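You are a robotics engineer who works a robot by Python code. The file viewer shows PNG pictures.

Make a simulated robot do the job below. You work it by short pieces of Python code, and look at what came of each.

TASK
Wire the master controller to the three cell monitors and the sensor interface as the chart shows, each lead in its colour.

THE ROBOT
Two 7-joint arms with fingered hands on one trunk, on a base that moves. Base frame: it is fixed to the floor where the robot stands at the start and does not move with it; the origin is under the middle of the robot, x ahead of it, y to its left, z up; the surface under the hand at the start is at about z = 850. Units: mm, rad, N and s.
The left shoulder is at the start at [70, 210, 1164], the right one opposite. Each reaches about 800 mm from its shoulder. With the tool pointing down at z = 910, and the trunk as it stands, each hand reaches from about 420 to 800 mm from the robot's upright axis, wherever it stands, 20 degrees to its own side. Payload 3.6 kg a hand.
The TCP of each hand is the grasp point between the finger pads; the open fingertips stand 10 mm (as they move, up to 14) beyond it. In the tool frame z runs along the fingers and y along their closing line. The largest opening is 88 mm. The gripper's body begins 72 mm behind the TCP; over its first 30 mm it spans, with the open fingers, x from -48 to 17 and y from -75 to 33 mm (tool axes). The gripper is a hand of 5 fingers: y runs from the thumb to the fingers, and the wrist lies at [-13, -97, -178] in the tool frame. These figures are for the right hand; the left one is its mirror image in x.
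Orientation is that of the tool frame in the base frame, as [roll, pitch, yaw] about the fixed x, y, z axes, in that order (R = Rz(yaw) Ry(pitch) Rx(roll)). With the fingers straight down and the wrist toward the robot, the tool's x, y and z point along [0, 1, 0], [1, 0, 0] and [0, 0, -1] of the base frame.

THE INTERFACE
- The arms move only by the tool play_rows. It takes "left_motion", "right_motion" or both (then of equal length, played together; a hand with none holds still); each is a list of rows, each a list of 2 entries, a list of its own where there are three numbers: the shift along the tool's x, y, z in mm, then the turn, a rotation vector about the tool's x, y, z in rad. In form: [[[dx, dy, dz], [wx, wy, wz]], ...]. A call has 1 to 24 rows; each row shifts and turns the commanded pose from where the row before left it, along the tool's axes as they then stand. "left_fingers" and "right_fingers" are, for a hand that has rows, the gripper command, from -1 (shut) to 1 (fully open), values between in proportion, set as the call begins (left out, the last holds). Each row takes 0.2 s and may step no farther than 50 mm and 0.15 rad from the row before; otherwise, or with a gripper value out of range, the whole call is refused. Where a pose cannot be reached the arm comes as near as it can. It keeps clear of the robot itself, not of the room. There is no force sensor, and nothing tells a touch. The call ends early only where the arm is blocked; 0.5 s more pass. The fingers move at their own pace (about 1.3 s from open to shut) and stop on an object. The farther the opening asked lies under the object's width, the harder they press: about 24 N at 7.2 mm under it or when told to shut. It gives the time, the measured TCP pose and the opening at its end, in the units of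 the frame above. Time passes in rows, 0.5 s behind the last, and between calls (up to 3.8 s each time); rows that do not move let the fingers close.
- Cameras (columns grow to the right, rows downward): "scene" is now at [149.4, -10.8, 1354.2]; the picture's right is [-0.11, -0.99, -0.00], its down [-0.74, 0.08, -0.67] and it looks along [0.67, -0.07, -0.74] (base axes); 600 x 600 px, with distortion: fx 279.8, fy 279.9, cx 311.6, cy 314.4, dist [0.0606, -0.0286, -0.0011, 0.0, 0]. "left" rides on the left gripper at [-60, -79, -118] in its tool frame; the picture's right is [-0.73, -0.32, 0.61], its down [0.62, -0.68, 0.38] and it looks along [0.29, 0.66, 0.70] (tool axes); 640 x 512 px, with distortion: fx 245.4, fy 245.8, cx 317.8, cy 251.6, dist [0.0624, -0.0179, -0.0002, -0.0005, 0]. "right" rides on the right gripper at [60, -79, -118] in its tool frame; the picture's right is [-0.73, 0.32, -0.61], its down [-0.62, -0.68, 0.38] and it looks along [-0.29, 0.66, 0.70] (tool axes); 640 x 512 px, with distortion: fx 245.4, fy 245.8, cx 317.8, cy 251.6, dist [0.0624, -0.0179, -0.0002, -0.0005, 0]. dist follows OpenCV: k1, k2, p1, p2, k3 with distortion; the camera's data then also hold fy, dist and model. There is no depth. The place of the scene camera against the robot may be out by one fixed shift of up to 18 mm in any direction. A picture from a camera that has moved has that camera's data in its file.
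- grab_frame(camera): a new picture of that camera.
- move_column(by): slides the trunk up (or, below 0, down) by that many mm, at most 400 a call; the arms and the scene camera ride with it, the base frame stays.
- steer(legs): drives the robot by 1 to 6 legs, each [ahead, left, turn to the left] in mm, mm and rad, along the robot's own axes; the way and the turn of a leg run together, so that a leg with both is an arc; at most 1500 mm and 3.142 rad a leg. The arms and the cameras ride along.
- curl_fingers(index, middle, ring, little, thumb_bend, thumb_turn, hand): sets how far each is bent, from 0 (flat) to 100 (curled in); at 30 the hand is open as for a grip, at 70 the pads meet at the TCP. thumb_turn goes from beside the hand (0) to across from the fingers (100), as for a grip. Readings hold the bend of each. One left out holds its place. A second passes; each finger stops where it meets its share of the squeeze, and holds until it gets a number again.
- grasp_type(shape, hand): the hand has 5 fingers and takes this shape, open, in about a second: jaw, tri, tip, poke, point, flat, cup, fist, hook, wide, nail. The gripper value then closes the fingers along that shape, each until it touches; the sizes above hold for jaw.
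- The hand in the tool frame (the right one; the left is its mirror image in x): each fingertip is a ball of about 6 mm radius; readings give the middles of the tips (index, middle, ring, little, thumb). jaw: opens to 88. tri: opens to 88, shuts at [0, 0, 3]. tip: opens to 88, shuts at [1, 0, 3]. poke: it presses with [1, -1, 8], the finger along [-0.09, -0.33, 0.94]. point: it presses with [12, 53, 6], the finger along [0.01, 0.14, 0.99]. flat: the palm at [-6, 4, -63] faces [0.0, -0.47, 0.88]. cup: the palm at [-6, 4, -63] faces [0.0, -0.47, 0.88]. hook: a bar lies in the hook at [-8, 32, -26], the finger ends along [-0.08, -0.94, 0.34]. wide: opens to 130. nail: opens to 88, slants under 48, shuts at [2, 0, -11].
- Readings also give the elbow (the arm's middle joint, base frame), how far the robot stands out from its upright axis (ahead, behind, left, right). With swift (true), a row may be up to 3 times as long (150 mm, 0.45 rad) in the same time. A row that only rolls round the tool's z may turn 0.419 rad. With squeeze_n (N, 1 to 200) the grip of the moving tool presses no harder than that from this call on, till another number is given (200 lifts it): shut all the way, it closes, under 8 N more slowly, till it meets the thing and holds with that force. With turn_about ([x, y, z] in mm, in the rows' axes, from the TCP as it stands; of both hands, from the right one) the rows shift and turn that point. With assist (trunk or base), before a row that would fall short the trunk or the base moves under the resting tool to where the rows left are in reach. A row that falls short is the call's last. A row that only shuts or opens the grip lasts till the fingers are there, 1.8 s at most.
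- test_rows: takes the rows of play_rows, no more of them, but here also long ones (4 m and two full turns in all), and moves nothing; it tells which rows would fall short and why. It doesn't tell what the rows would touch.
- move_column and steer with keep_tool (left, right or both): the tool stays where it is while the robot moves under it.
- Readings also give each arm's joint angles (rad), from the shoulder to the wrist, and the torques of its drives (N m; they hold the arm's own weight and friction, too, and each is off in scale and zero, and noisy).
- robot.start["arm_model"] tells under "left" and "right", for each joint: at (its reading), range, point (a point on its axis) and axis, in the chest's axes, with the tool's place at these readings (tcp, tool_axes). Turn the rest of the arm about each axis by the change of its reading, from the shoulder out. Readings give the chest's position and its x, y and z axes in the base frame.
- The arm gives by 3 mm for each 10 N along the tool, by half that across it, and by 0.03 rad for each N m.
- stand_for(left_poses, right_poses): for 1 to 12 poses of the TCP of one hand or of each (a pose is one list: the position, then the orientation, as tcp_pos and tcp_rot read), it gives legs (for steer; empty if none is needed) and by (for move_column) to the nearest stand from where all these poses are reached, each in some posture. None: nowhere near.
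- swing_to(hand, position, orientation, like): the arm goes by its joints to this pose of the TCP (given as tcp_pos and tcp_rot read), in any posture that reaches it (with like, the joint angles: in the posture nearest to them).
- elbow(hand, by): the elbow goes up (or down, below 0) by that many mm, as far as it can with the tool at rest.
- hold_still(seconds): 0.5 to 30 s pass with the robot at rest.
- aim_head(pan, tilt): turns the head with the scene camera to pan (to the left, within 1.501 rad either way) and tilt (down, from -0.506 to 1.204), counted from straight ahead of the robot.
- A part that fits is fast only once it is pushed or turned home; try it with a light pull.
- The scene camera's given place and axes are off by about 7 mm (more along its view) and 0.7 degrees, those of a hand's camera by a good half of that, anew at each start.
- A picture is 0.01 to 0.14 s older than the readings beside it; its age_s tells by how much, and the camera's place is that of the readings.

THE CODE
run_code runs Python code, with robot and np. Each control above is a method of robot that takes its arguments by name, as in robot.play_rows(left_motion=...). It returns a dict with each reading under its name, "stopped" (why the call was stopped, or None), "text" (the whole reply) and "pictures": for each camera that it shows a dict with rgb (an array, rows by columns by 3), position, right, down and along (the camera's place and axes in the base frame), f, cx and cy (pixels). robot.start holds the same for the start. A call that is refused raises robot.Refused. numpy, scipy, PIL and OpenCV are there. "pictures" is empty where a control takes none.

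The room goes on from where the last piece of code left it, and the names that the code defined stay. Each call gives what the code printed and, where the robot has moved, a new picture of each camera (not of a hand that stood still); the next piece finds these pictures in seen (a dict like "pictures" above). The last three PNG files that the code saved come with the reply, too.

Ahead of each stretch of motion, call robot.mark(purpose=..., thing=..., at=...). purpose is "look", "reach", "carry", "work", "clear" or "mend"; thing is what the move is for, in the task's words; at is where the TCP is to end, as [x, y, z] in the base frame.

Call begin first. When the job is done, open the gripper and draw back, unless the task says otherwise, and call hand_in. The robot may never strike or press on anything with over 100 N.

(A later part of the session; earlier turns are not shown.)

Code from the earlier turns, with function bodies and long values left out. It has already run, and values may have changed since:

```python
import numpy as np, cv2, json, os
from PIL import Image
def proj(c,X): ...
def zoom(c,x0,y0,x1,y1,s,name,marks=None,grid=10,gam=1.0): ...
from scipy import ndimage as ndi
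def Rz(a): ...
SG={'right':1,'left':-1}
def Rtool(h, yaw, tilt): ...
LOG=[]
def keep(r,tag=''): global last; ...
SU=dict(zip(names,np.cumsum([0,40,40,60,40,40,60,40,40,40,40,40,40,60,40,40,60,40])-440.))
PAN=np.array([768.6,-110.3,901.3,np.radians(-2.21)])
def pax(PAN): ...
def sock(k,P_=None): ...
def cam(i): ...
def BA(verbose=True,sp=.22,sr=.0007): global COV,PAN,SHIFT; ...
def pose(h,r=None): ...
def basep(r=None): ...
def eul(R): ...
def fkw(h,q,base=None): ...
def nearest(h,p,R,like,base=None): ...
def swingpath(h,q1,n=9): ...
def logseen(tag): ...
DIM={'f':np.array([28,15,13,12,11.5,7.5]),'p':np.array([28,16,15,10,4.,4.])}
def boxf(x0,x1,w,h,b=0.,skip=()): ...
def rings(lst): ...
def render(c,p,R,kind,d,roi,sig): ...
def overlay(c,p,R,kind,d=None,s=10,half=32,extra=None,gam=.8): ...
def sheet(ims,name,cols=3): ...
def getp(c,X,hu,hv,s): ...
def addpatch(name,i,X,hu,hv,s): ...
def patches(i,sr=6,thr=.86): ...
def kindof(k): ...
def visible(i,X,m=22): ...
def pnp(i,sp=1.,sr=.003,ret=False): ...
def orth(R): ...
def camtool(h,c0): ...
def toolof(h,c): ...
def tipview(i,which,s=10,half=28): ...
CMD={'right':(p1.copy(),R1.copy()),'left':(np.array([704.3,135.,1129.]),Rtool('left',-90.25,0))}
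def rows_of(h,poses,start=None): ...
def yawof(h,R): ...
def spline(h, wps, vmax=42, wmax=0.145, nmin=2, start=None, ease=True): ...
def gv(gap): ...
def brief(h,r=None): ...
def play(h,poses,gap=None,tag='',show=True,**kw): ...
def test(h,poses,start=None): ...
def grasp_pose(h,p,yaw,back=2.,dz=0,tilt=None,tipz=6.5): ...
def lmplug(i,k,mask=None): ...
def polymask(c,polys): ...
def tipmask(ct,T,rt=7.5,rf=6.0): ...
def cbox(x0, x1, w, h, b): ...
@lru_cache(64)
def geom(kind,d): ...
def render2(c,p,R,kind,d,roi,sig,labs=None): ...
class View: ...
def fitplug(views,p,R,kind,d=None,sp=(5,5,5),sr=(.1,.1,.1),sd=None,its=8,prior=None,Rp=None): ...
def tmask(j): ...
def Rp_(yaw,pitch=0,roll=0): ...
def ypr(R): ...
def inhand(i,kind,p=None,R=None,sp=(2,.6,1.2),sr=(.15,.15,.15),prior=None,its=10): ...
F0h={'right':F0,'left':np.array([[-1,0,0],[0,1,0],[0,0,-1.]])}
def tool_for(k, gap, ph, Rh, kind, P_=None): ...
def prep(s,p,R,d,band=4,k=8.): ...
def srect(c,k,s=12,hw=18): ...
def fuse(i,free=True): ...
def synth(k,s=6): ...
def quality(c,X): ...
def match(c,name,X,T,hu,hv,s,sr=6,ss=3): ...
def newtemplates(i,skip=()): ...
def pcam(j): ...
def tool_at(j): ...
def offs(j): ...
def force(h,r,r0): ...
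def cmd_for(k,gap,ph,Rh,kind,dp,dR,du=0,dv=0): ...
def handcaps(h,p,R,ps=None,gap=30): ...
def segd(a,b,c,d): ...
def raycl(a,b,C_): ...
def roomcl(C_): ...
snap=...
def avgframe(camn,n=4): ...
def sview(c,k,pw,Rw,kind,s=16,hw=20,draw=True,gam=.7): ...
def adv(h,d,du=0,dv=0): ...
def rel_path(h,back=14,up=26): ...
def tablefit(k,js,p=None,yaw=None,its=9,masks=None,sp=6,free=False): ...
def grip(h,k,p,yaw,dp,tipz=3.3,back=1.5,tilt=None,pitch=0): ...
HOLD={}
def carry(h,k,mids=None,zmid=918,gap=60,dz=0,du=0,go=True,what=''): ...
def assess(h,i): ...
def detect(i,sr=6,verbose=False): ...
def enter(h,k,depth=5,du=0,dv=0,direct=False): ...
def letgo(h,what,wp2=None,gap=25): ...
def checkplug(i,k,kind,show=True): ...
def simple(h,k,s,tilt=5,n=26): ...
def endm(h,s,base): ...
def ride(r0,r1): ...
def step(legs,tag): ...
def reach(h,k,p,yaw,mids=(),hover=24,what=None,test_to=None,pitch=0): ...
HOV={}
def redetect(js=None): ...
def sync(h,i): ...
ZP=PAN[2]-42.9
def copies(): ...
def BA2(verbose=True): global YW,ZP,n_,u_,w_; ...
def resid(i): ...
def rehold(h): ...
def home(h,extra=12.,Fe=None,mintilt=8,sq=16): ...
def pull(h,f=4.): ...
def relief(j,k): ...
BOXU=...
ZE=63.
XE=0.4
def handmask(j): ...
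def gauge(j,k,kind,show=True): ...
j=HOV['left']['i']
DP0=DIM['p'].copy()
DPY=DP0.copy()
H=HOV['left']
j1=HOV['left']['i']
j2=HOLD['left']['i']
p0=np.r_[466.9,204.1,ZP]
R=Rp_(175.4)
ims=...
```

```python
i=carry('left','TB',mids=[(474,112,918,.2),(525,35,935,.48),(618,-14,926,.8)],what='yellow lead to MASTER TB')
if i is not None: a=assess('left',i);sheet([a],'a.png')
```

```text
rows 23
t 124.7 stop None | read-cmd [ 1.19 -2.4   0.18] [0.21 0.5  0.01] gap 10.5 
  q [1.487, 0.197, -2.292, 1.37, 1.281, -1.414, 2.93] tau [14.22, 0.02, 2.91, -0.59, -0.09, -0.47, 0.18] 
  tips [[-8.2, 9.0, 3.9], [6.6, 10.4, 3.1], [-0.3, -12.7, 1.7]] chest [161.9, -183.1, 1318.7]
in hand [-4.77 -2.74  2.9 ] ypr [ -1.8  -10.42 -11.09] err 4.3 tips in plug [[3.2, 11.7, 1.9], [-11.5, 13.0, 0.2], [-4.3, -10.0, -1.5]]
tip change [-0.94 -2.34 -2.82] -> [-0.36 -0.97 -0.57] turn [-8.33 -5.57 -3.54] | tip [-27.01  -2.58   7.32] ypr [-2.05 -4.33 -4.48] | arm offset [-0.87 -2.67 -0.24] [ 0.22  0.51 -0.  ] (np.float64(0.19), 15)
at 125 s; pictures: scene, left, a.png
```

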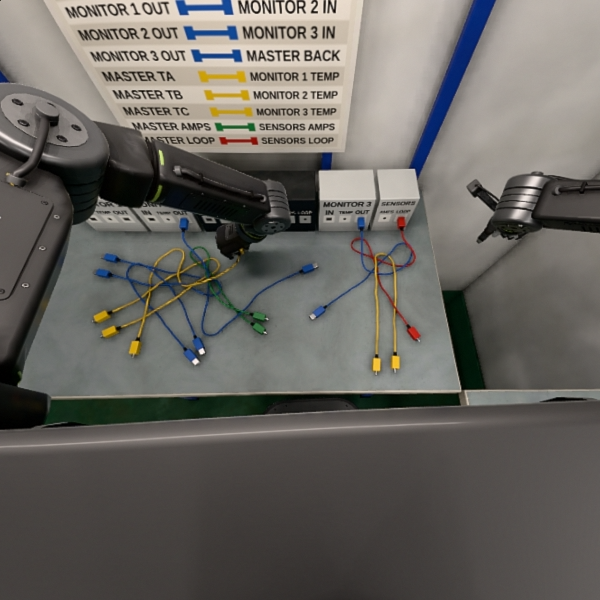

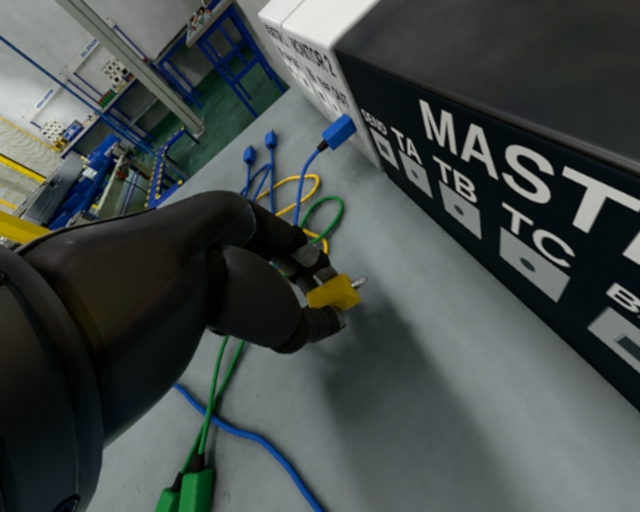

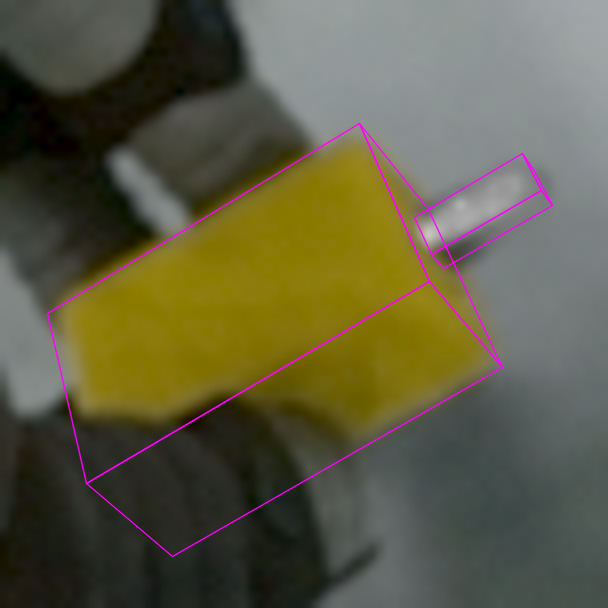

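```python
def chroma(rgb,col):
    a=(np.asarray(rgb,float)/255)**2.2;R_,G_,B_=a[...,0],a[...,1],a[...,2]
    return {'y':(R_+G_)/2-B_,'b':B_-R_,'g':G_-R_,'r':R_-G_}[col]
def cmp2(h,i,s=9,half=36):
    H=HOLD[h];j=H['i'];col=H['k'][0];ct=camtool(h,LOG[j]['c']);ce=proj(ct,H['table'][0]+H['table'][1][:,0]*4)[0];x0,y0=int(ce[0]-half),int(ce[1]-half);out=[];cs=[]
    for jj in (j,i):
        rgb=LOG[jj]['c']['rgb'];a=zoom(rgb,x0,y0,x0+2*half,y0+2*half,s,None,grid=0,gam=.6);out.append(a)
        b=np.asarray(Image.fromarray(rgb).crop((x0,y0,x0+2*half,y0+2*half)).resize((2*half*s,)*2,Image.BICUBIC),float)
        m={'y':(b[...,0]+b[...,1])/2-b[...,2],'b':b[...,2]-b[...,0],'g':b[...,1]-b[...,0],'r':b[...,0]-b[...,1]}[col]
        th=.42*np.percentile(m[m>25],50);cs.append(max(cv2.findContours((m>th).astype(np.uint8),cv2.RETR_EXTERNAL,cv2.CHAIN_APPROX_NONE)[0],key=len))
    for a in out:
        cv2.drawContours(a,[cs[0]],-1,(255,0,255),1);cv2.drawContours(a,[cs[1]],-1,(0,255,255),1)
    return out
sheet(cmp2('left',i),'a.png')
```

```text
at 125 s; pictures: a.png
```

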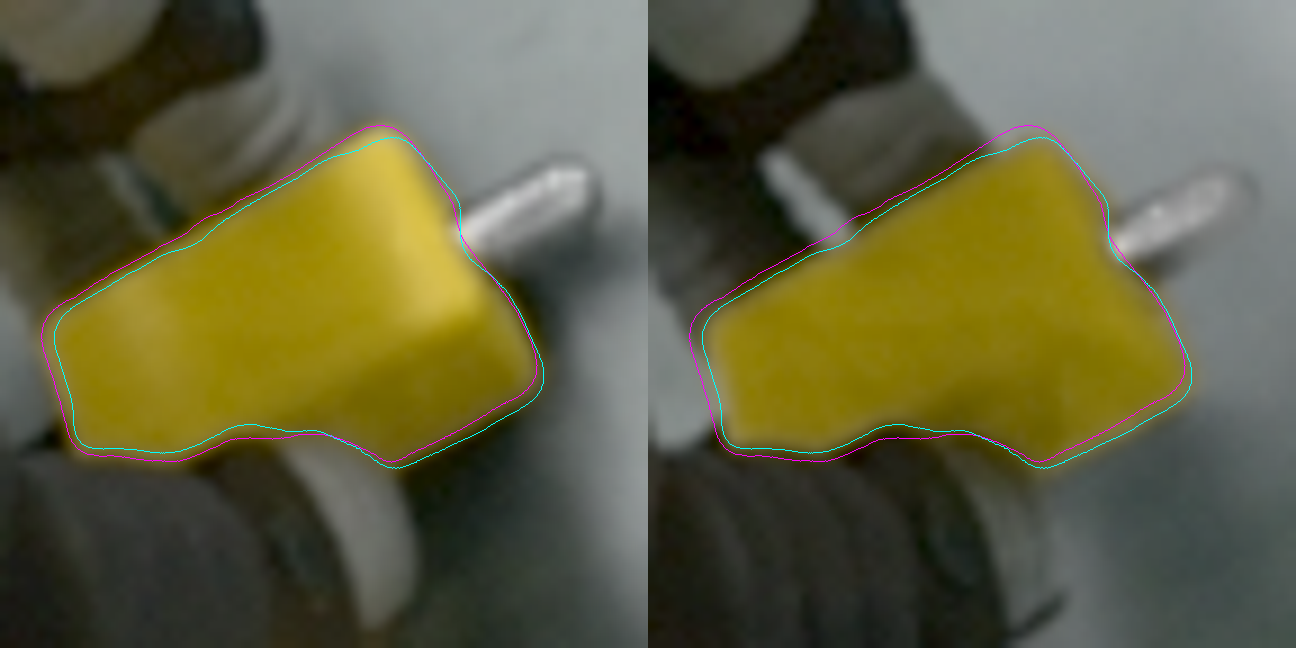

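```python
def setest(h,d,pitch=0,yaw=0):
    H=HOLD[h];dd=DIM[kindof(H['k'])];Lt=dd[0]/2+dd[3];ph,Rh=H['table'];tp=ph+Rh[:,0]*Lt+np.array(d);R=Rh@Rp_(yaw,pitch);H['est']=(tp-R[:,0]*Lt,R);print('tip',tp,ypr(F0h[h].T@R))
setest('left',[-.1,-.75,0],pitch=.7,yaw=-.5)
F=enter('left','TB',depth=5)
j=snap('left','entered TB',free=False)
sheet(cmp2('left',j),'a.png')
```

```text
tip [-26.75  -2.37   7.9 ] [-0.93 -7.6  -0.2 ]
mouth read-cmd [ 1.62 -2.3   0.72] q [1.424, 0.127, -2.238, 1.049, 1.312, -1.388, 2.702]
t 127.8 stop None | read-cmd [ 0.13 -1.48 -0.68] [0.1  0.55 0.04] gap 10.5 
  q [1.405, 0.106, -2.229, 0.976, 1.316, -1.382, 2.655] tau [17.81, -0.68, 3.12, -2.4, -1.02, 0.5, 0.23] 
  tips [[-8.2, 9.0, 3.9], [6.9, 12.0, 2.8], [0.4, -13.2, 1.7]] chest [160.8, -181.8, 1317.7]
F [ 5.   -1.58  0.15]
at 128 s; pictures: scene, left, a.png
```

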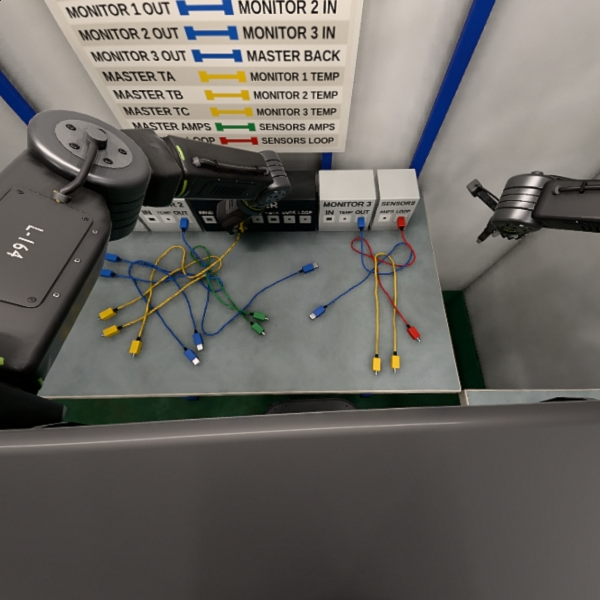

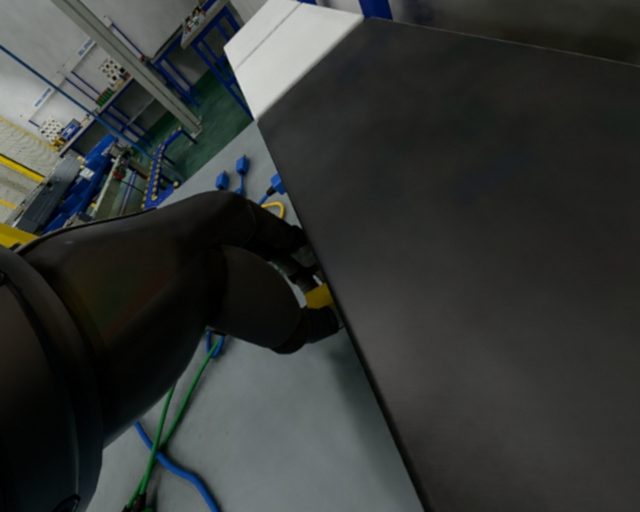

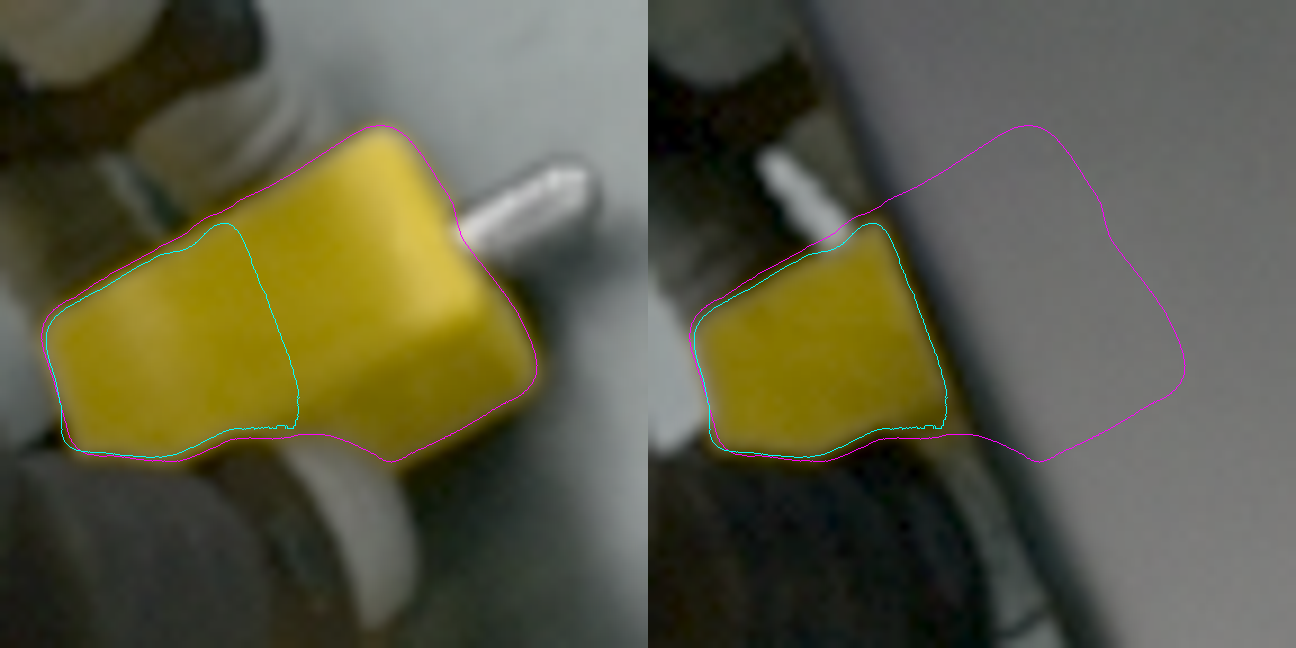

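```python
so,a=gauge(j,'TB','p')
if a is not None: sheet([a],'a.png')
```

```text
70 entered TB edge shift -2.1 (75) tcp-panel 24.1 stands out -0.15 sd 0.65 err 2.1
at 128 s; pictures: a.png
```

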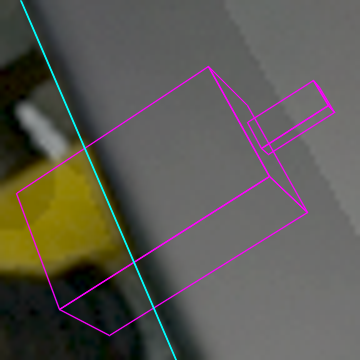

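```python
def edge(j,k):
    e=LOG[j];h=e['cam'];c=cam(j);n,u,w=pax(PAN);G=cv2.GaussianBlur(c['rgb'].astype(np.float32).mean(2),(0,0),.7);hm=handmask(j)
    us=np.arange(SU[k]-110,SU[k]+110,1.5);us=us[[any(a+5<x<b-5 for a,b in BOXU) for x in us]];E=PAN[:3]+np.outer(us,u)+w*ZE+n*XE
    ds=np.arange(-7,7.01,.1);ok=np.ones(len(E),bool)
    for d in (-7,0,7):
        q=proj(c,E-n*d);ok&=(q[:,0]>3)&(q[:,0]<636)&(q[:,1]>3)&(q[:,1]<508)&((E-c['position'])@c['along']>15);qi=np.clip(q,0,[639,511]).astype(int);ok&=hm[qi[:,1],qi[:,0]]>0
    E=E[ok];pr=np.array([ndi.map_coordinates(G,proj(c,E-n*d)[:,::-1].T,order=1) for d in ds]);gr=np.abs(np.gradient(pr,axis=0));sc=(gr/(gr.max(0)+.3)).mean(1)
    pk=[a for a in range(1,len(ds)-1) if sc[a]>=sc[a-1] and sc[a]>=sc[a+1] and sc[a]>.6*sc.max()];d=ds[pk[-1]]
    c2=dict(c);c2['position']=c['position']+n*d;return c2,d
def rear(h,j):
    # place of the plug's rear top edge along its own axis, in the frame of the grip at the pick
    H=HOLD[h];ph,Rh=H['table'];dd=DIM[kindof(H['k'])];ct=camtool(h,LOG[j]['c']);col=H['k'][0];b=LOG[j]['c']['rgb'].astype(float)
    m={'y':(b[...,0]+b[...,1])/2-b[...,2],'b':b[...,2]-b[...,0],'g':b[...,1]-b[...,0],'r':b[...,0]-b[...,1]}[col]
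    sg=np.sign((Rh.T@(ph-ct['position']))[1]);xs=np.arange(-24,-2,.1)
    pr=np.mean([ndi.map_coordinates(m,proj(ct,ph+np.c_[xs,0*xs+y*sg,0*xs+dd[2]/2]@Rh.T)[:,::-1].T,order=1) for y in (1,2,3,4)],0)
    lo=pr[:25].mean();hi=pr.max();return xs[np.argmax(pr>(lo+hi)/2)],hi
def gauge2(h,j,k):
    H=HOLD[h];c2,d=edge(j,k);n,u,w=pax(PAN);pt,Rt=toolof(h,c2);r0,h0=rear(h,H['i']);r1,h1=rear(h,j);ph,Rh=H['table'];dd=DIM[kindof(H['k'])]
    so=(sock(k)-pt-Rt@(ph+Rh[:,0]*(dd[0]/2+r1-r0)))@n
    print(LOG[j]['tag'],'edge %.1f tcp-panel %.1f slip %.1f (chroma %d/%d) stands out %.2f'%(d,(sock(k)-pt)@n,r1-r0,h1,h0,so));return so
gauge2('left',j,'TB')
def press(h,extra=9.,Fe=None,sq=12,v=2.2):
    H=HOLD[h];kind=kindof(H['k']);d=DIM[kind][3]+(.3 if kind=='f' else 0);n,u,w=pax(PAN);tot=d+extra-H['depth'];H['depth']=d+extra;du=dv=0
    if Fe is not None: du=np.clip(-(Fe@u)/2.5,-1,1);dv=np.clip(-Fe[2]/4,-.6,.6)*(abs(Fe[2])>1.5)
    r=play(h,spline(h,[adv(h,tot*.4,du,dv),adv(h,tot,du,dv)],vmax=v,nmin=3),gap=0,squeeze_n=sq,tag='home '+H['sock']);F=force(h,r,H['r0']);H['Fh']=F
    print('F',F,'slip/short',round(extra-F[0]/1.9,1));j=snap(h,'pressed '+H['sock'],free=False);gauge2(h,j,H['sock']);return F,j
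F,j=press('left',9,F)
sheet(cmp2('left',j),'a.png')
```

```text
entered TB edge -2.1 tcp-panel 24.1 slip -0.2 (chroma 79/99) stands out 5.87
t 129.6 stop None | read-cmd [-2.88 -1.89 -0.58] [0.05 0.49 0.03] gap 10.9 
  q [1.381, 0.077, -2.218, 0.88, 1.319, -1.374, 2.597] tau [20.43, 0.14, 2.75, -4.21, -1.95, 0.88, 0.33] 
  tips [[-6.8, 7.7, 3.1], [6.9, 9.3, 2.2], [-0.1, -11.2, 2.3]] chest [159.7, -181.8, 1318.4]
F [10.29 -0.24  0.8 ] slip/short 3.6
pressed TB edge -1.8 tcp-panel 13.1 slip -10.5 (chroma 1/99) stands out 5.14
Traceback (most recent call last):
  File "code95", line 29, in <module>
    sheet(cmp2('left',j),'a.png')
          ~~~~^^^^^^^^^^
  File "code92", line 11, in cmp2
    th=.42*np.percentile(m[m>25],50);cs.append(max(cv2.findContours((m>th).astype(np.uint8),cv2.RETR_EXTERNAL,cv2.CHAIN_APPROX_NONE)[0],key=len))
           ~~~~~~~~~~~~~^^^^^^^^^^^^
IndexError: index -1 is out of bounds for axis 0 with size 0
at 130 s; pictures: scene, left
```

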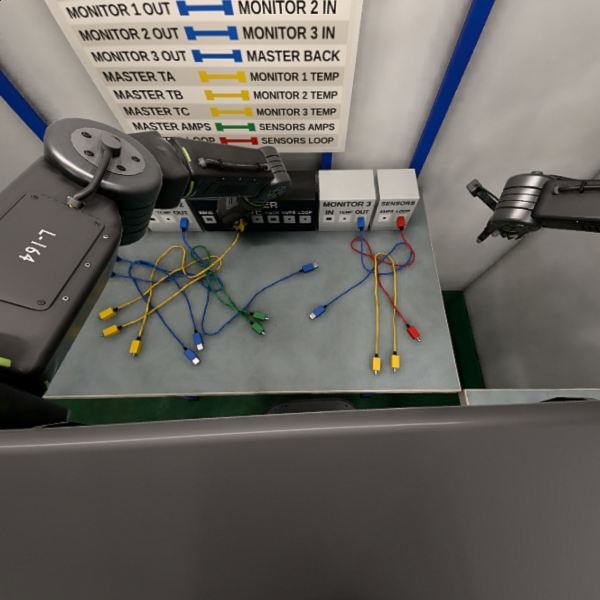

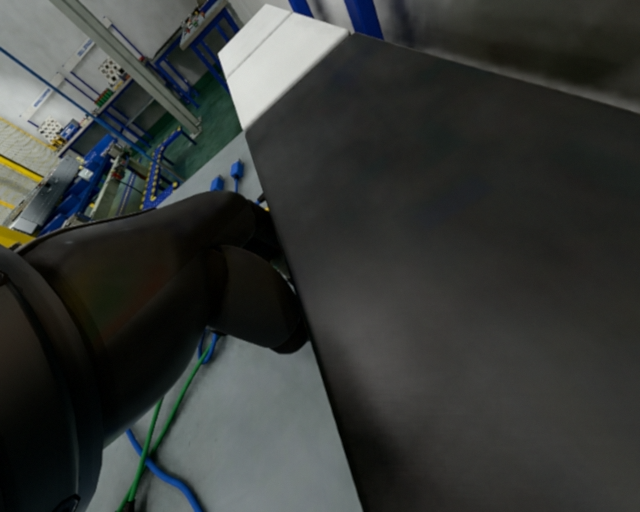

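```python
s=snap('scene','TB pressed');c=pcam(s);q=proj(c,sock('TB'))[0]
n,u,w=pax(PAN)
a=overlay(c,sock('TB')-n*14,Rz(PAN[3]),'p',s=16,half=28,gam=.6);b=zoom(c,q[0]-28,q[1]-24,q[0]+28,q[1]+32,16,None,grid=0,gam=.6)
sheet([a,b],'a.png')
```

```text
at 130 s; pictures: a.png
```

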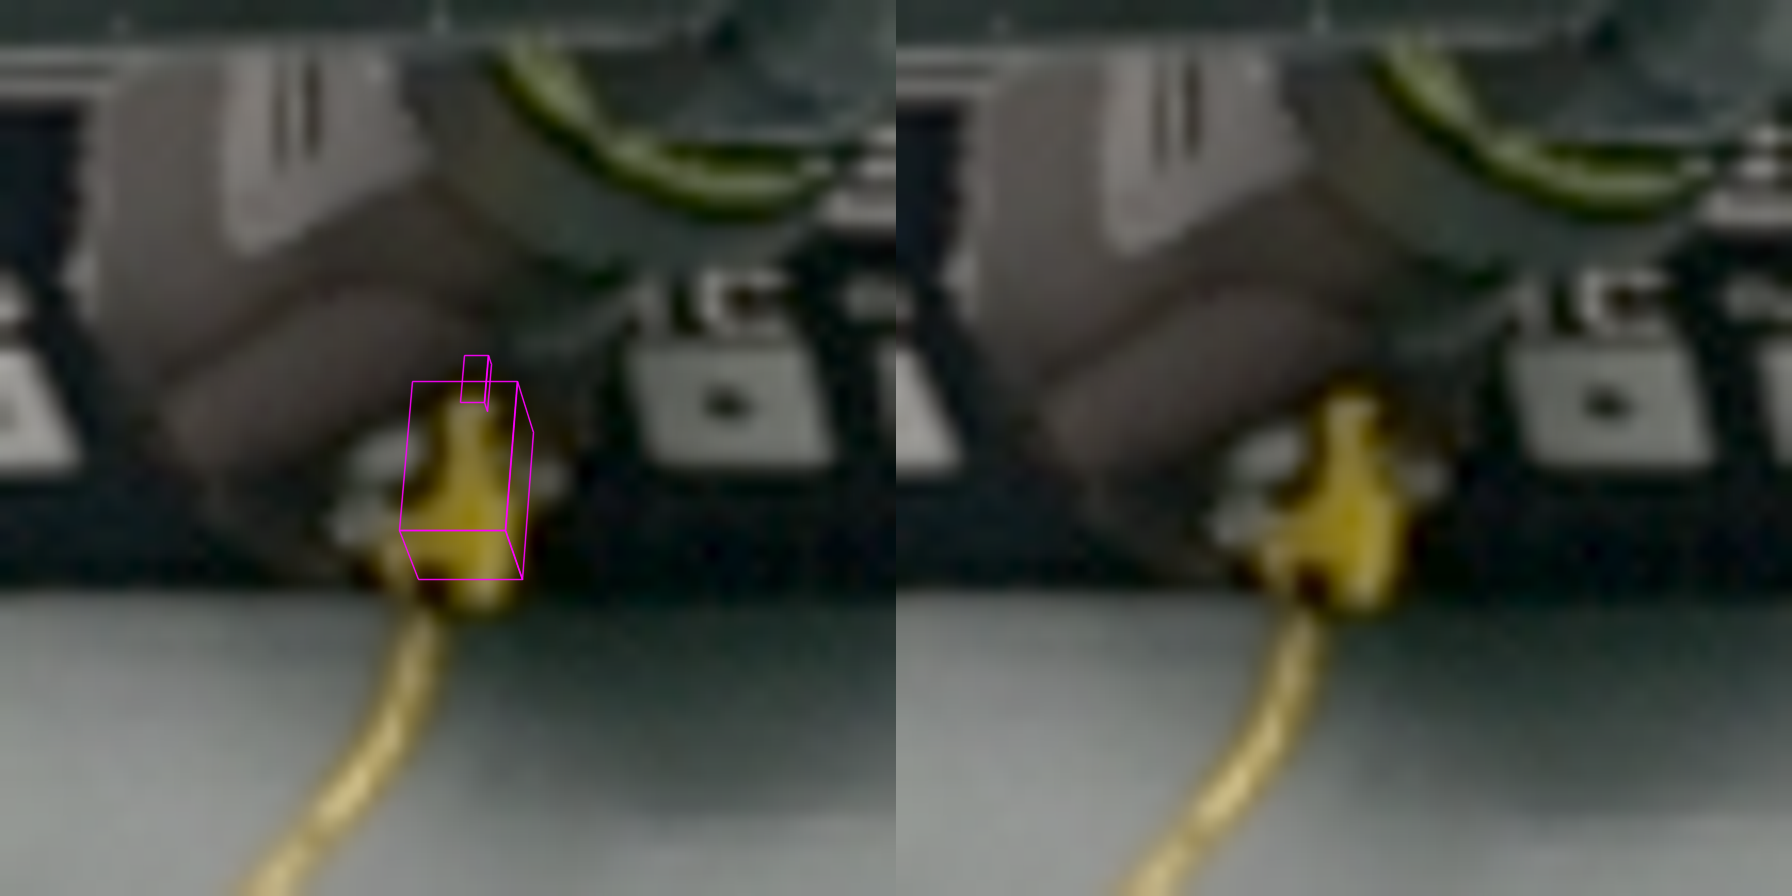

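```python
F=pull('left',2.5)
j=snap('left','pulled TB',free=False);c2,d=edge(j,'TB');print('tcp-panel',(sock('TB')-toolof('left',c2)[0])@n, toolof('left',c2)[0]-sock('TB'))
s=snap('scene','TB pulled');c=pcam(s);q=proj(c,sock('TB'))[0]
a=overlay(c,sock('TB')-n*14,Rz(PAN[3]),'p',s=12,half=28,gam=.6);b=zoom(c,q[0]-28,q[1]-24,q[0]+28,q[1]+32,12,None,grid=0,gam=.6)
sheet([a,b],'a.png')
```

```text
t 130.4 stop None | read-cmd [ 2.02 -1.18  0.02] [0.04 0.2  0.09] gap 10.5 
  q [1.391, 0.091, -2.218, 0.923, 1.311, -1.377, 2.625] tau [17.83, 0.57, 2.32, -1.92, -0.69, -0.43, 0.22] 
  tips [[-6.1, 9.2, 3.2], [6.9, 9.3, 2.2], [-1.2, -10.6, 2.8]] chest [161.7, -181.2, 1318.4]
pull F [0.83 0.56 2.88]
tcp-panel 14.20976295568407 [-14.03   4.72   4.63]
at 130 s; pictures: scene, a.png
```

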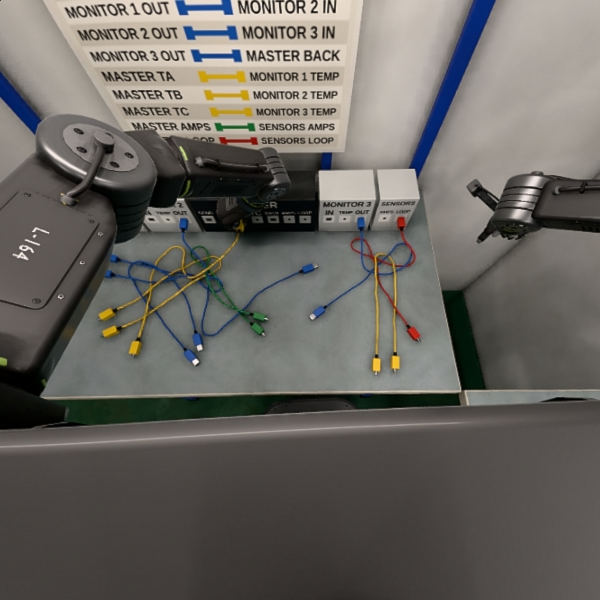

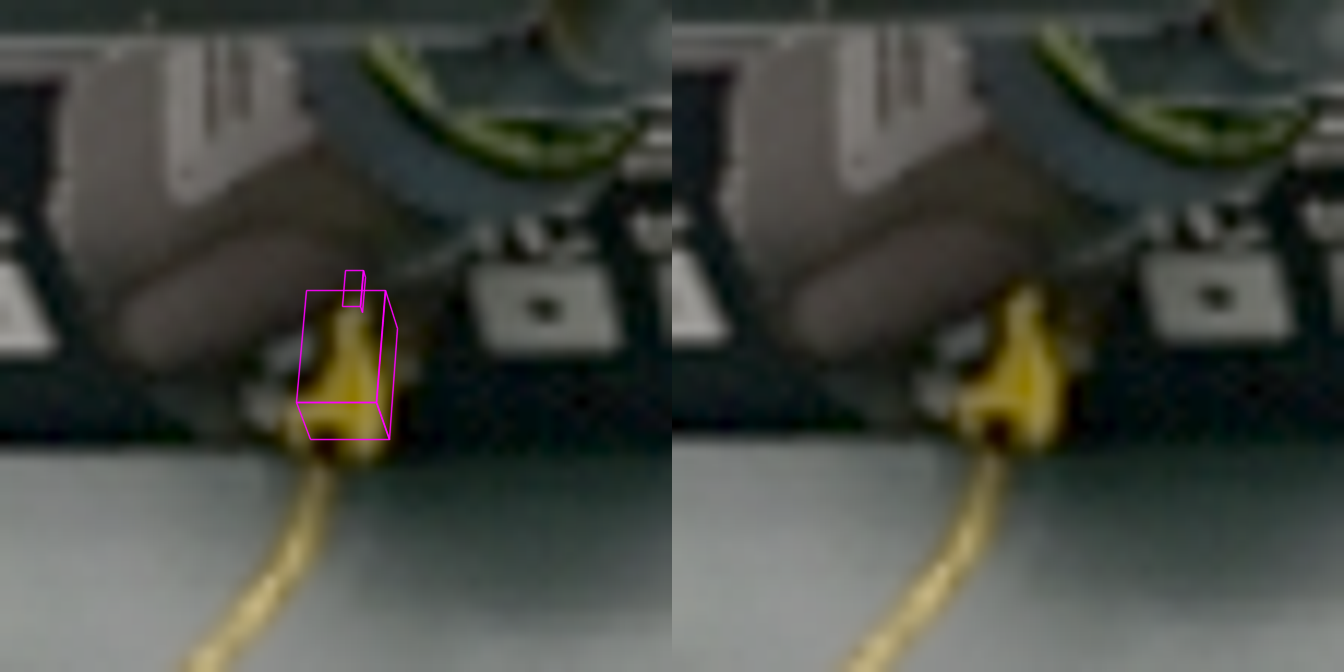

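```python
r=play('left',spline('left',[adv('left',-2.6)],vmax=2,nmin=2),tag='pull TB');print(force('left',r,HOLD['left']['r0']))
j=snap('left','pulled TB',free=False);c2,d=edge(j,'TB');print('tcp-panel',(sock('TB')-toolof('left',c2)[0])@n, toolof('left',c2)[0]-sock('TB'))
s=snap('scene','TB pulled');c=pcam(s);q=proj(c,sock('TB'))[0]
a=overlay(c,sock('TB')-n*14,Rz(PAN[3]),'p',s=12,half=28,gam=.6);b=zoom(LOG[j]['c'],260,250,356,346,7,None,grid=0,gam=.5)
sheet([a,b],'a.png')
```

```text
t 131.5 stop None | read-cmd [ 2.92 -3.09  0.02] [0.16 0.09 0.05] gap 8.9 
  q [1.408, 0.091, -2.25, 0.948, 1.335, -1.365, 2.646] tau [15.0, 0.03, 1.49, -0.38, 0.25, -0.87, 0.04] 
  tips [[-7.6, 8.0, 2.4], [6.9, 9.3, 2.2], [-2.2, -11.0, 2.6]] chest [163.3, -182.8, 1317.5]
[-4.33  0.67  1.17]
tcp-panel 16.408025600803946 [-16.28   3.45   4.73]
at 131 s; pictures: scene, a.png
```

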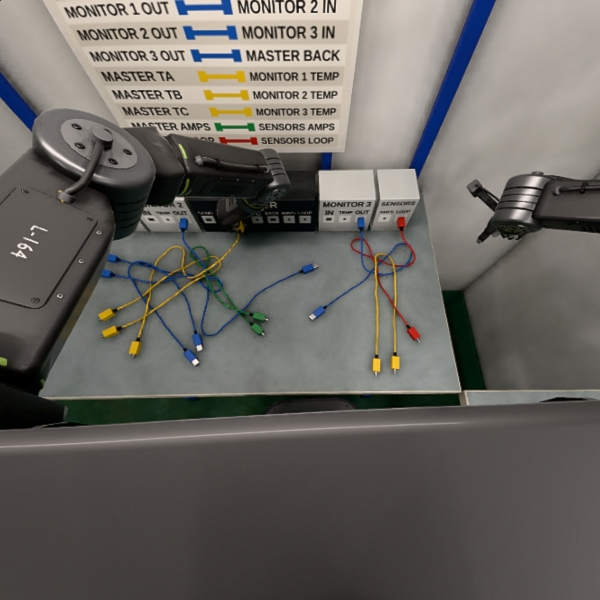

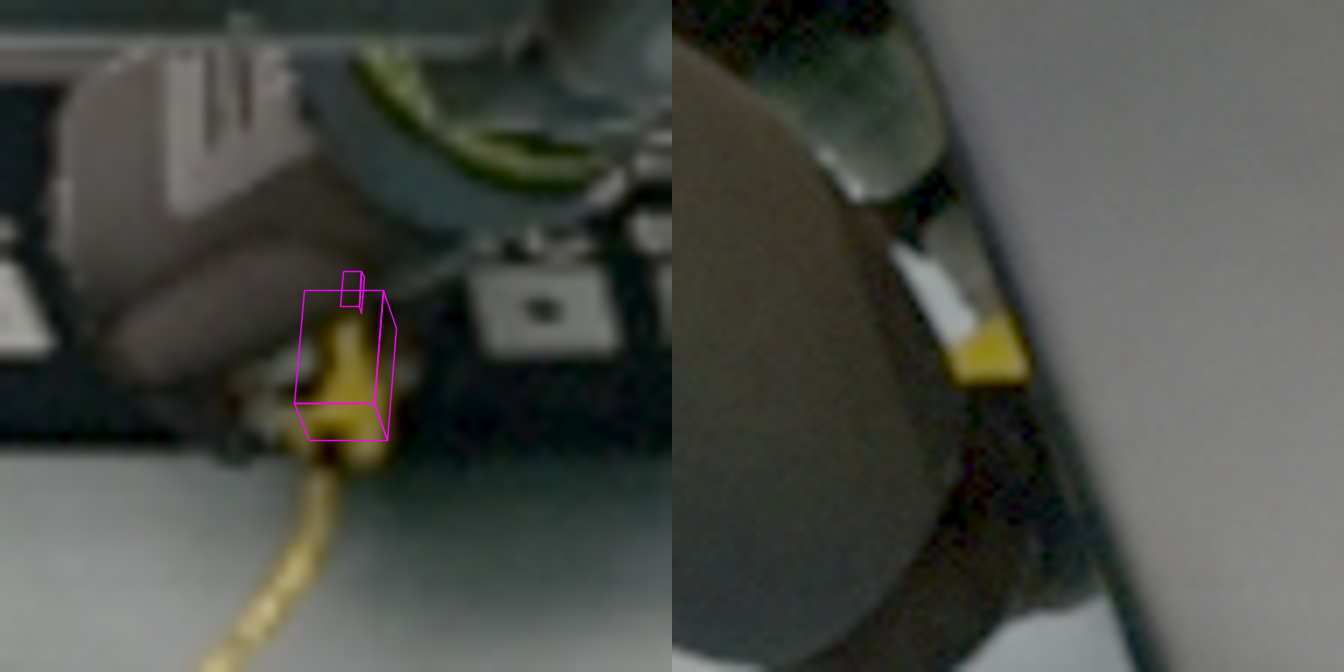

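```python
def regpose(h,k,so=2.,tilt=18,back=3.,low=1.3,du=0):
    H=HOLD[h];n,u,w=pax(PAN);R=Rtool(h,np.degrees(PAN[3]),tilt);th=sock(k)-n*(14+so+back)-w*low+u*du
    return th-R@np.array([0,-.8,2.2])-H['dp'],H['dR'].T@R
robot.mark(purpose='mend',thing='yellow plug in MASTER TB',at=[round(float(v)) for v in regpose('left','TB',3.5)[0]])
g=regpose('left','TB',3.5);print(g[0]-CMD['left'][0])
r=play('left',[CMD['left']]+spline('left',[g],vmax=6,wmax=.06,nmin=3),gap=25,tag='regrip TB');HOLD['left']['r0']=r
j=snap('left','regrip TB')
s=snap('scene','TB open');c=pcam(s);q=proj(c,sock('TB'))[0]
a=overlay(c,sock('TB')-n*14,Rz(PAN[3]),'p',s=12,half=28,gam=.6)
c2,d=edge(j,'TB');b=overlay(c2,sock('TB')-n*14,Rz(PAN[3]),'p',s=7,half=48,gam=.55);print(d,toolof('left',c2)[0]-sock('TB'))
sheet([a,b],'a.png')
```

```text
[-2.14 -1.58 -3.5 ]
t 134.1 stop None | read-cmd [ 0.67 -2.41  0.83] [0.18 0.35 0.04] gap 24.8 
  q [1.436, 0.133, -2.302, 1.141, 1.175, -1.312, 2.927] tau [15.69, 0.81, 2.51, -0.81, -0.26, -0.43, 0.09] 
  tips [[-7.8, 18.0, 2.9], [7.4, 17.4, 2.7], [0.6, -19.4, 2.8]] chest [162.0, -183.2, 1317.8]
-0.7000000000000224 [-20.35   3.43   1.6 ]
at 134 s; pictures: scene, left, a.png
```

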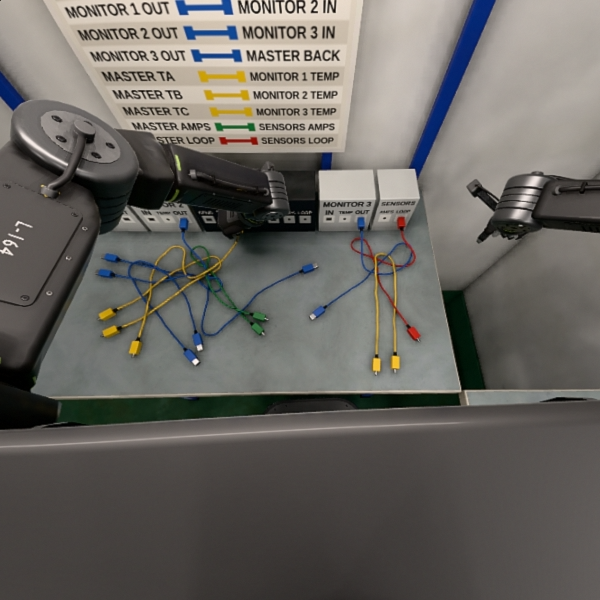

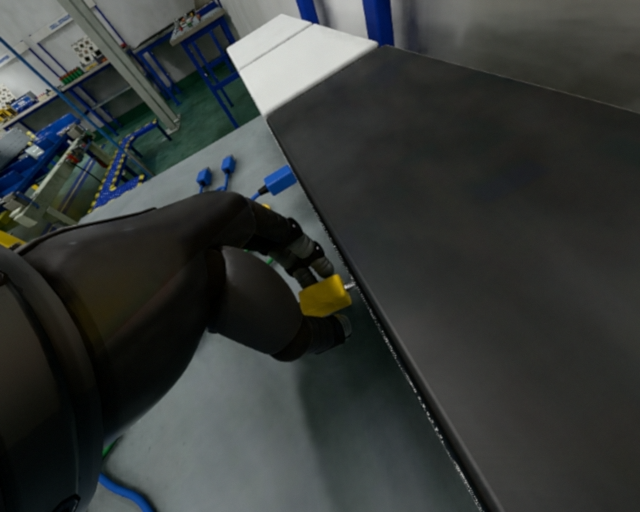

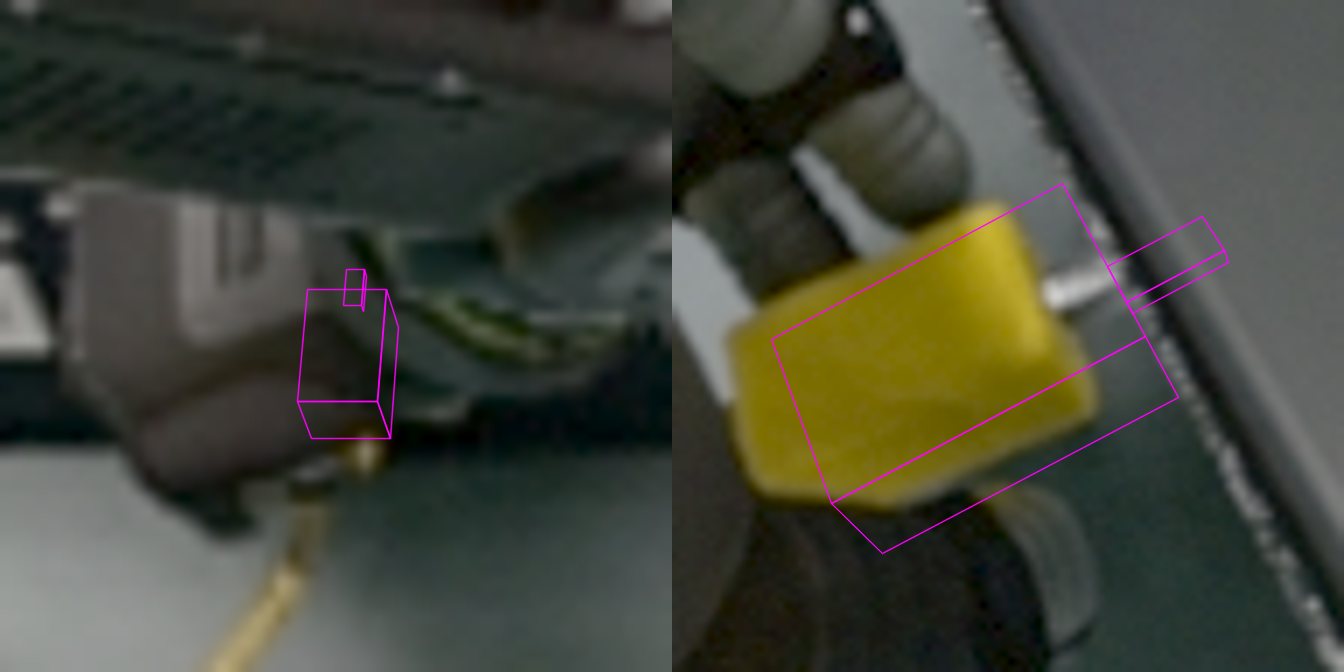

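```python
def hang(j,k,kind,seeds=((5,0,0,0),),c2=None):
    # plug hanging in its socket: fit with the nose kept on the socket's mouth
    h=LOG[j]['cam'];n,u,w=pax(PAN)
    if c2 is None: c2,d=edge(j,k)
    m=tmask(j);q=proj(c2,[PAN[:3]+u*(SU[k]+a)+w*ZE+n*b for a,b in((45*SG[h],-1.),(-60*SG[h],-1.),(-60*SG[h],12),(45*SG[h],12))]);cv2.fillPoly(m,[np.round(q).astype(np.int32)],0)
    out=[]
    for so,ya,pi,ro in seeds:
        R0=Rz(PAN[3])@Rp_(ya,pi,ro);p0=sock(k)-R0[:,0]*(14+so);v=View(c2,h,p0,R0,kind,DIM[kind],mask=m,pad=12)
        p,R,_,sd=fitplug([v],p0,R0,kind,sp=(4,1.5,.7),sr=(.5,.06,.15),its=12)
        t=((sock(k)-p)@n)/(R[:,0]@n);x=p+R[:,0]*t-sock(k)
        print('out %.1f'%(t-14),'mouth u,w %.1f %.1f'%(x@u,x@w),'ypr',ypr(Rz(PAN[3]).T@R),'err %.1f'%v.err,'centre u,w',(p-sock(k))@u,(p-sock(k))@w);out.append((v.err,p,R,overlay(c2,p,R,kind,s=6,half=42,gam=.55)))
    return out
o=hang(j,'TB','p',seeds=[(5,-5,0,0),(5,-5,0,20),(5,-5,0,-20),(5,-5,5,35),(5,0,5,-35),(5,0,5,10)])
sheet([x[3] for x in o],'a.png')
```

```text
out 5.0 mouth u,w -1.3 -0.8 ypr [-5.24 -1.75 -2.08] err 6.7 centre u,w -3.0727594539428345 -0.20351002787253947
out 5.0 mouth u,w -1.2 -0.4 ypr [-4.88 -1.88 -2.06] err 6.7 centre u,w -2.7808869139948484 0.2489006700268419
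out 5.2 mouth u,w -1.5 -1.2 ypr [-5.58 -1.33 -2.23] err 6.7 centre u,w -3.4129087917447745 -0.737911217578926
out 5.7 mouth u,w -1.2 -0.1 ypr [-5.54  2.55 66.85] err 6.6 centre u,w -3.087570442344395 -0.9643196506254981
out 5.9 mouth u,w -3.2 -2.4 ypr [ -0.13   1.49 -24.19] err 6.9 centre u,w -3.255261070202214 -2.911849339306059
out 6.0 mouth u,w -1.1 -1.0 ypr [-0.77  1.55 28.42] err 7.1 centre u,w -1.3643772799631442 -1.5278901648948704
at 134 s; pictures: a.png
```

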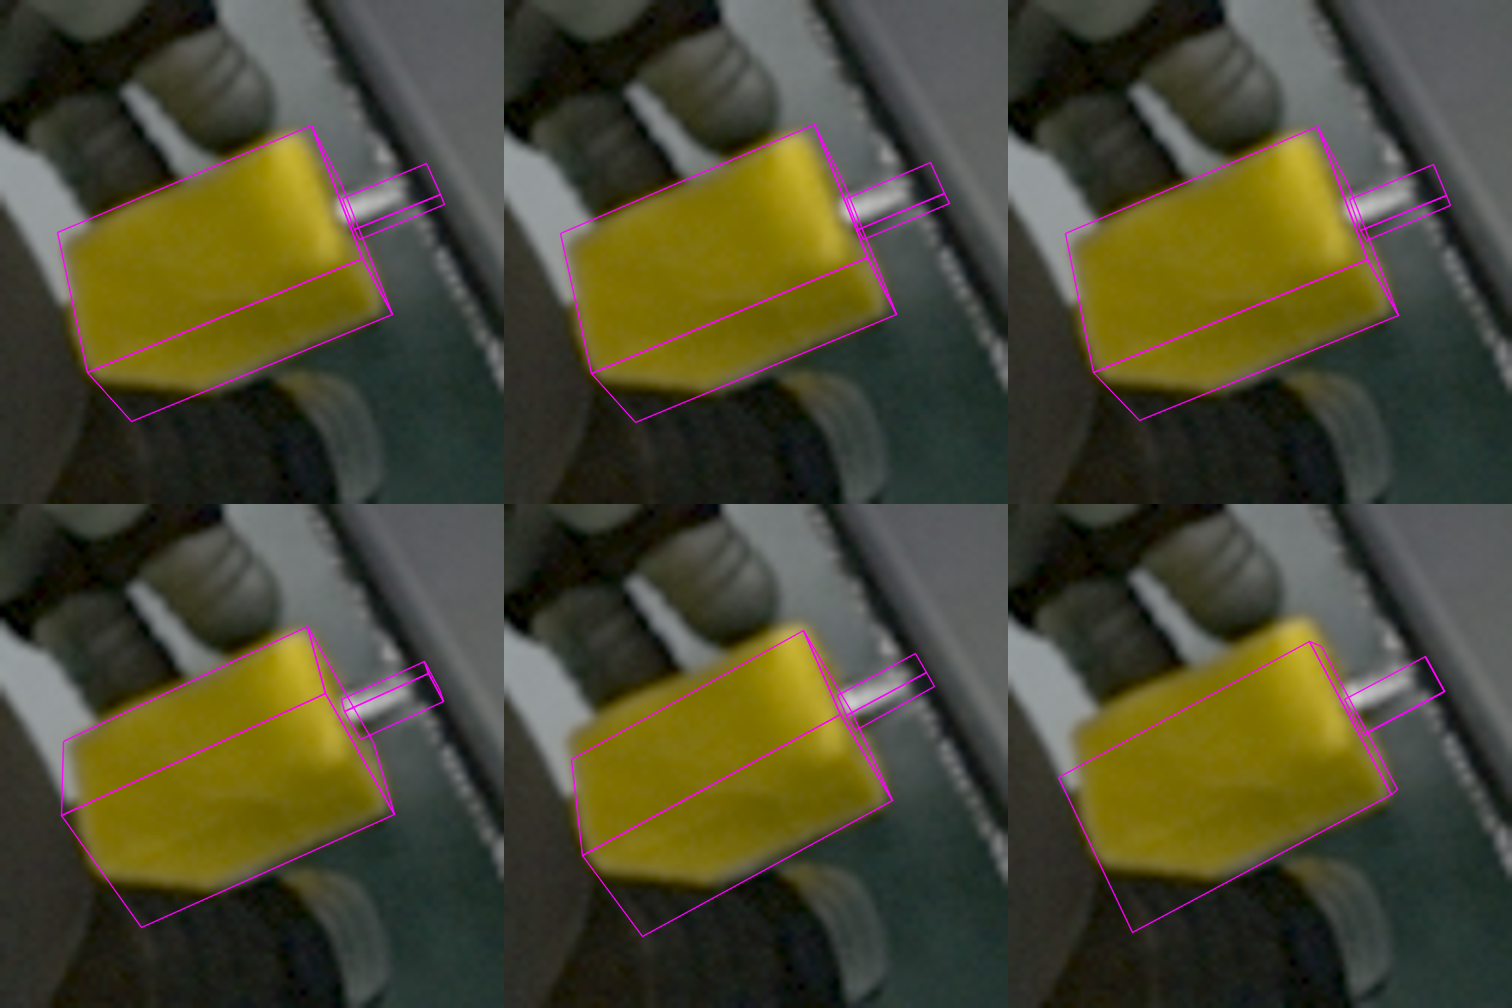

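```python
r=play('left',[adv('left',-2.0),adv('left',-2.0)],gap=0,squeeze_n=12,tag='close TB');print(force('left',r,HOLD['left']['r0']))
r=play('left',[CMD['left']],gap=0,squeeze_n=12,tag='close TB') if last['left_finger_gap']>14 else r
j=snap('left','regripped TB',free=False)
o=hang(j,'TB','p',seeds=[(5,-5,0,0),(5,0,0,0),(5,-2,2,0)])
sheet([x[3] for x in o],'a.png');print(toolof('left',edge(j,'TB')[0])[0]-sock('TB'))
```

```text
t 135.1 stop None | read-cmd [ 1.46 -3.29 -0.37] [0.18 0.35 0.04] gap 12.6 
  q [1.438, 0.134, -2.3, 1.15, 1.175, -1.318, 2.934] tau [14.84, -0.14, 2.69, -1.08, -0.27, -0.3, 0.09] 
  tips [[-7.1, 12.9, 2.7], [6.7, 13.8, 3.0], [0.0, -11.2, 3.0]] chest [162.0, -183.0, 1317.8]
[ 0.44 -0.42 -0.78]
out 5.3 mouth u,w -0.4 -0.8 ypr [-1.51 -1.27 -6.98] err 9.1 centre u,w -0.9546775483648958 -0.3951161967391954
out 5.1 mouth u,w -0.1 -0.4 ypr [-1.19 -0.67 -6.48] err 8.9 centre u,w -0.4963065809671142 -0.1478480566468079
out 5.2 mouth u,w -0.5 -1.1 ypr [-1.61 -0.74 -7.33] err 9.0 centre u,w -1.0303716624540018 -0.891376675480501
[-21.56   2.05   1.24]
at 135 s; pictures: scene, left, a.png
```

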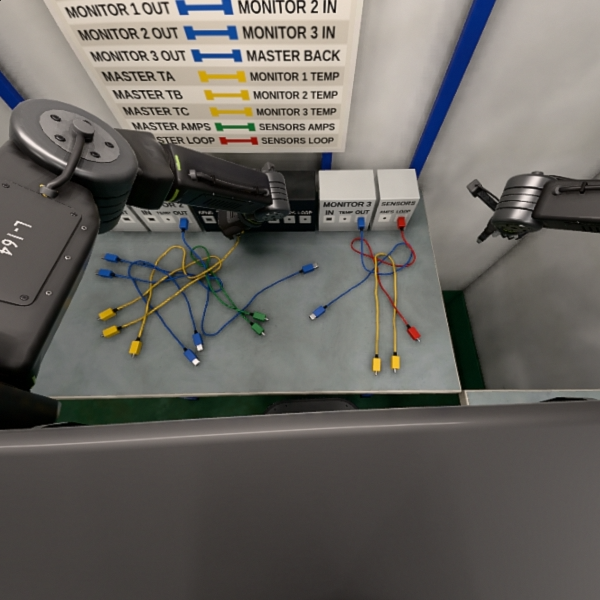

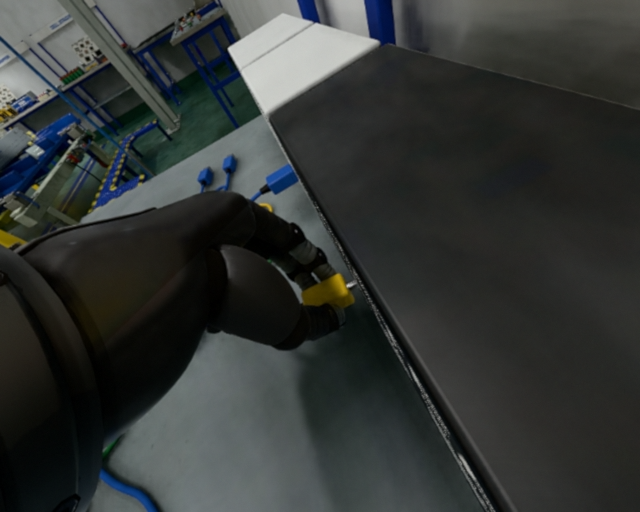

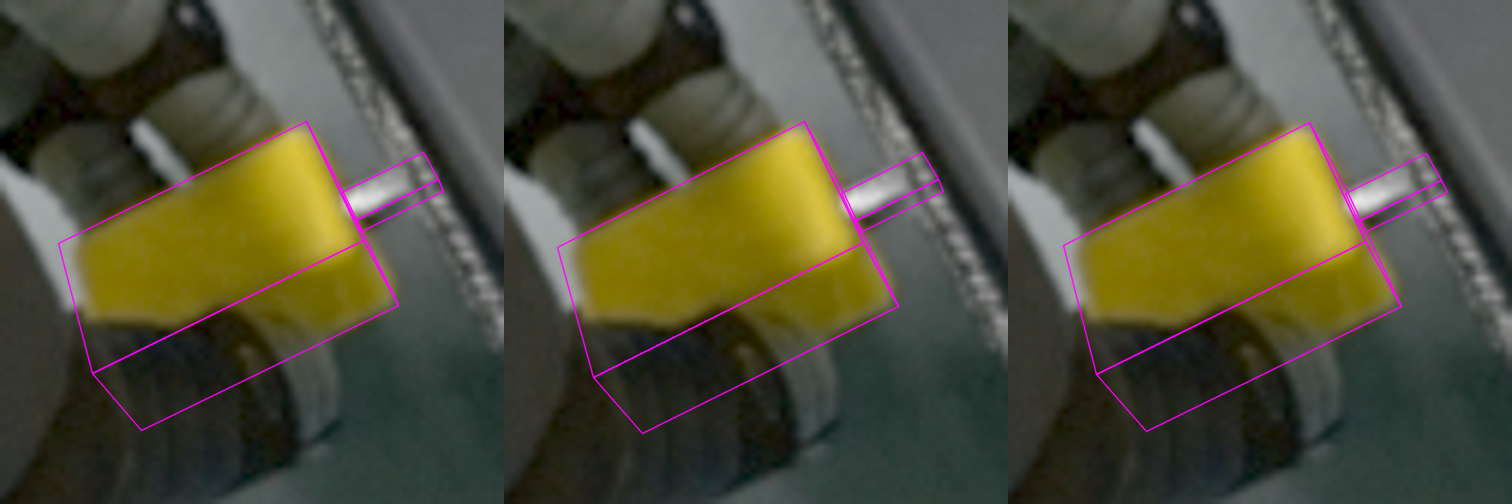

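```python
robot.mark(purpose='work',thing='yellow plug into MASTER TB',at=[round(float(v)) for v in sock('TB')-n*17])
r=play('left',spline('left',[adv('left',2,.4),adv('left',9,.4)],vmax=2,nmin=3),tag='push TB');print(force('left',r,HOLD['left']['r0']))
j=snap('left','pushed TB',free=False)
so,a=gauge(j,'TB','p');c2,d=edge(j,'TB')
sheet([overlay(c2,sock('TB')-n*14,Rz(PAN[3]),'p',s=7,half=42,gam=.55)],'a.png')
```

```text
t 136.8 stop None | read-cmd [-4.01 -1.72 -0.67] [0.25 0.57 0.18] gap 10.8 
  q [1.422, 0.122, -2.292, 1.096, 1.183, -1.309, 2.896] tau [19.4, -0.16, 3.88, -4.07, -2.15, 0.91, 0.28] 
  tips [[-9.2, 11.2, 3.1], [8.4, 12.9, 3.7], [2.9, -11.2, 2.5]] chest [159.0, -182.0, 1318.1]
[12.76 -1.94 -1.98]
80 pushed TB edge shift -1.4 (85) tcp-panel 17.7 stands out 5.43 sd 0.11 err 6.4
at 137 s; pictures: scene, left, a.png
```

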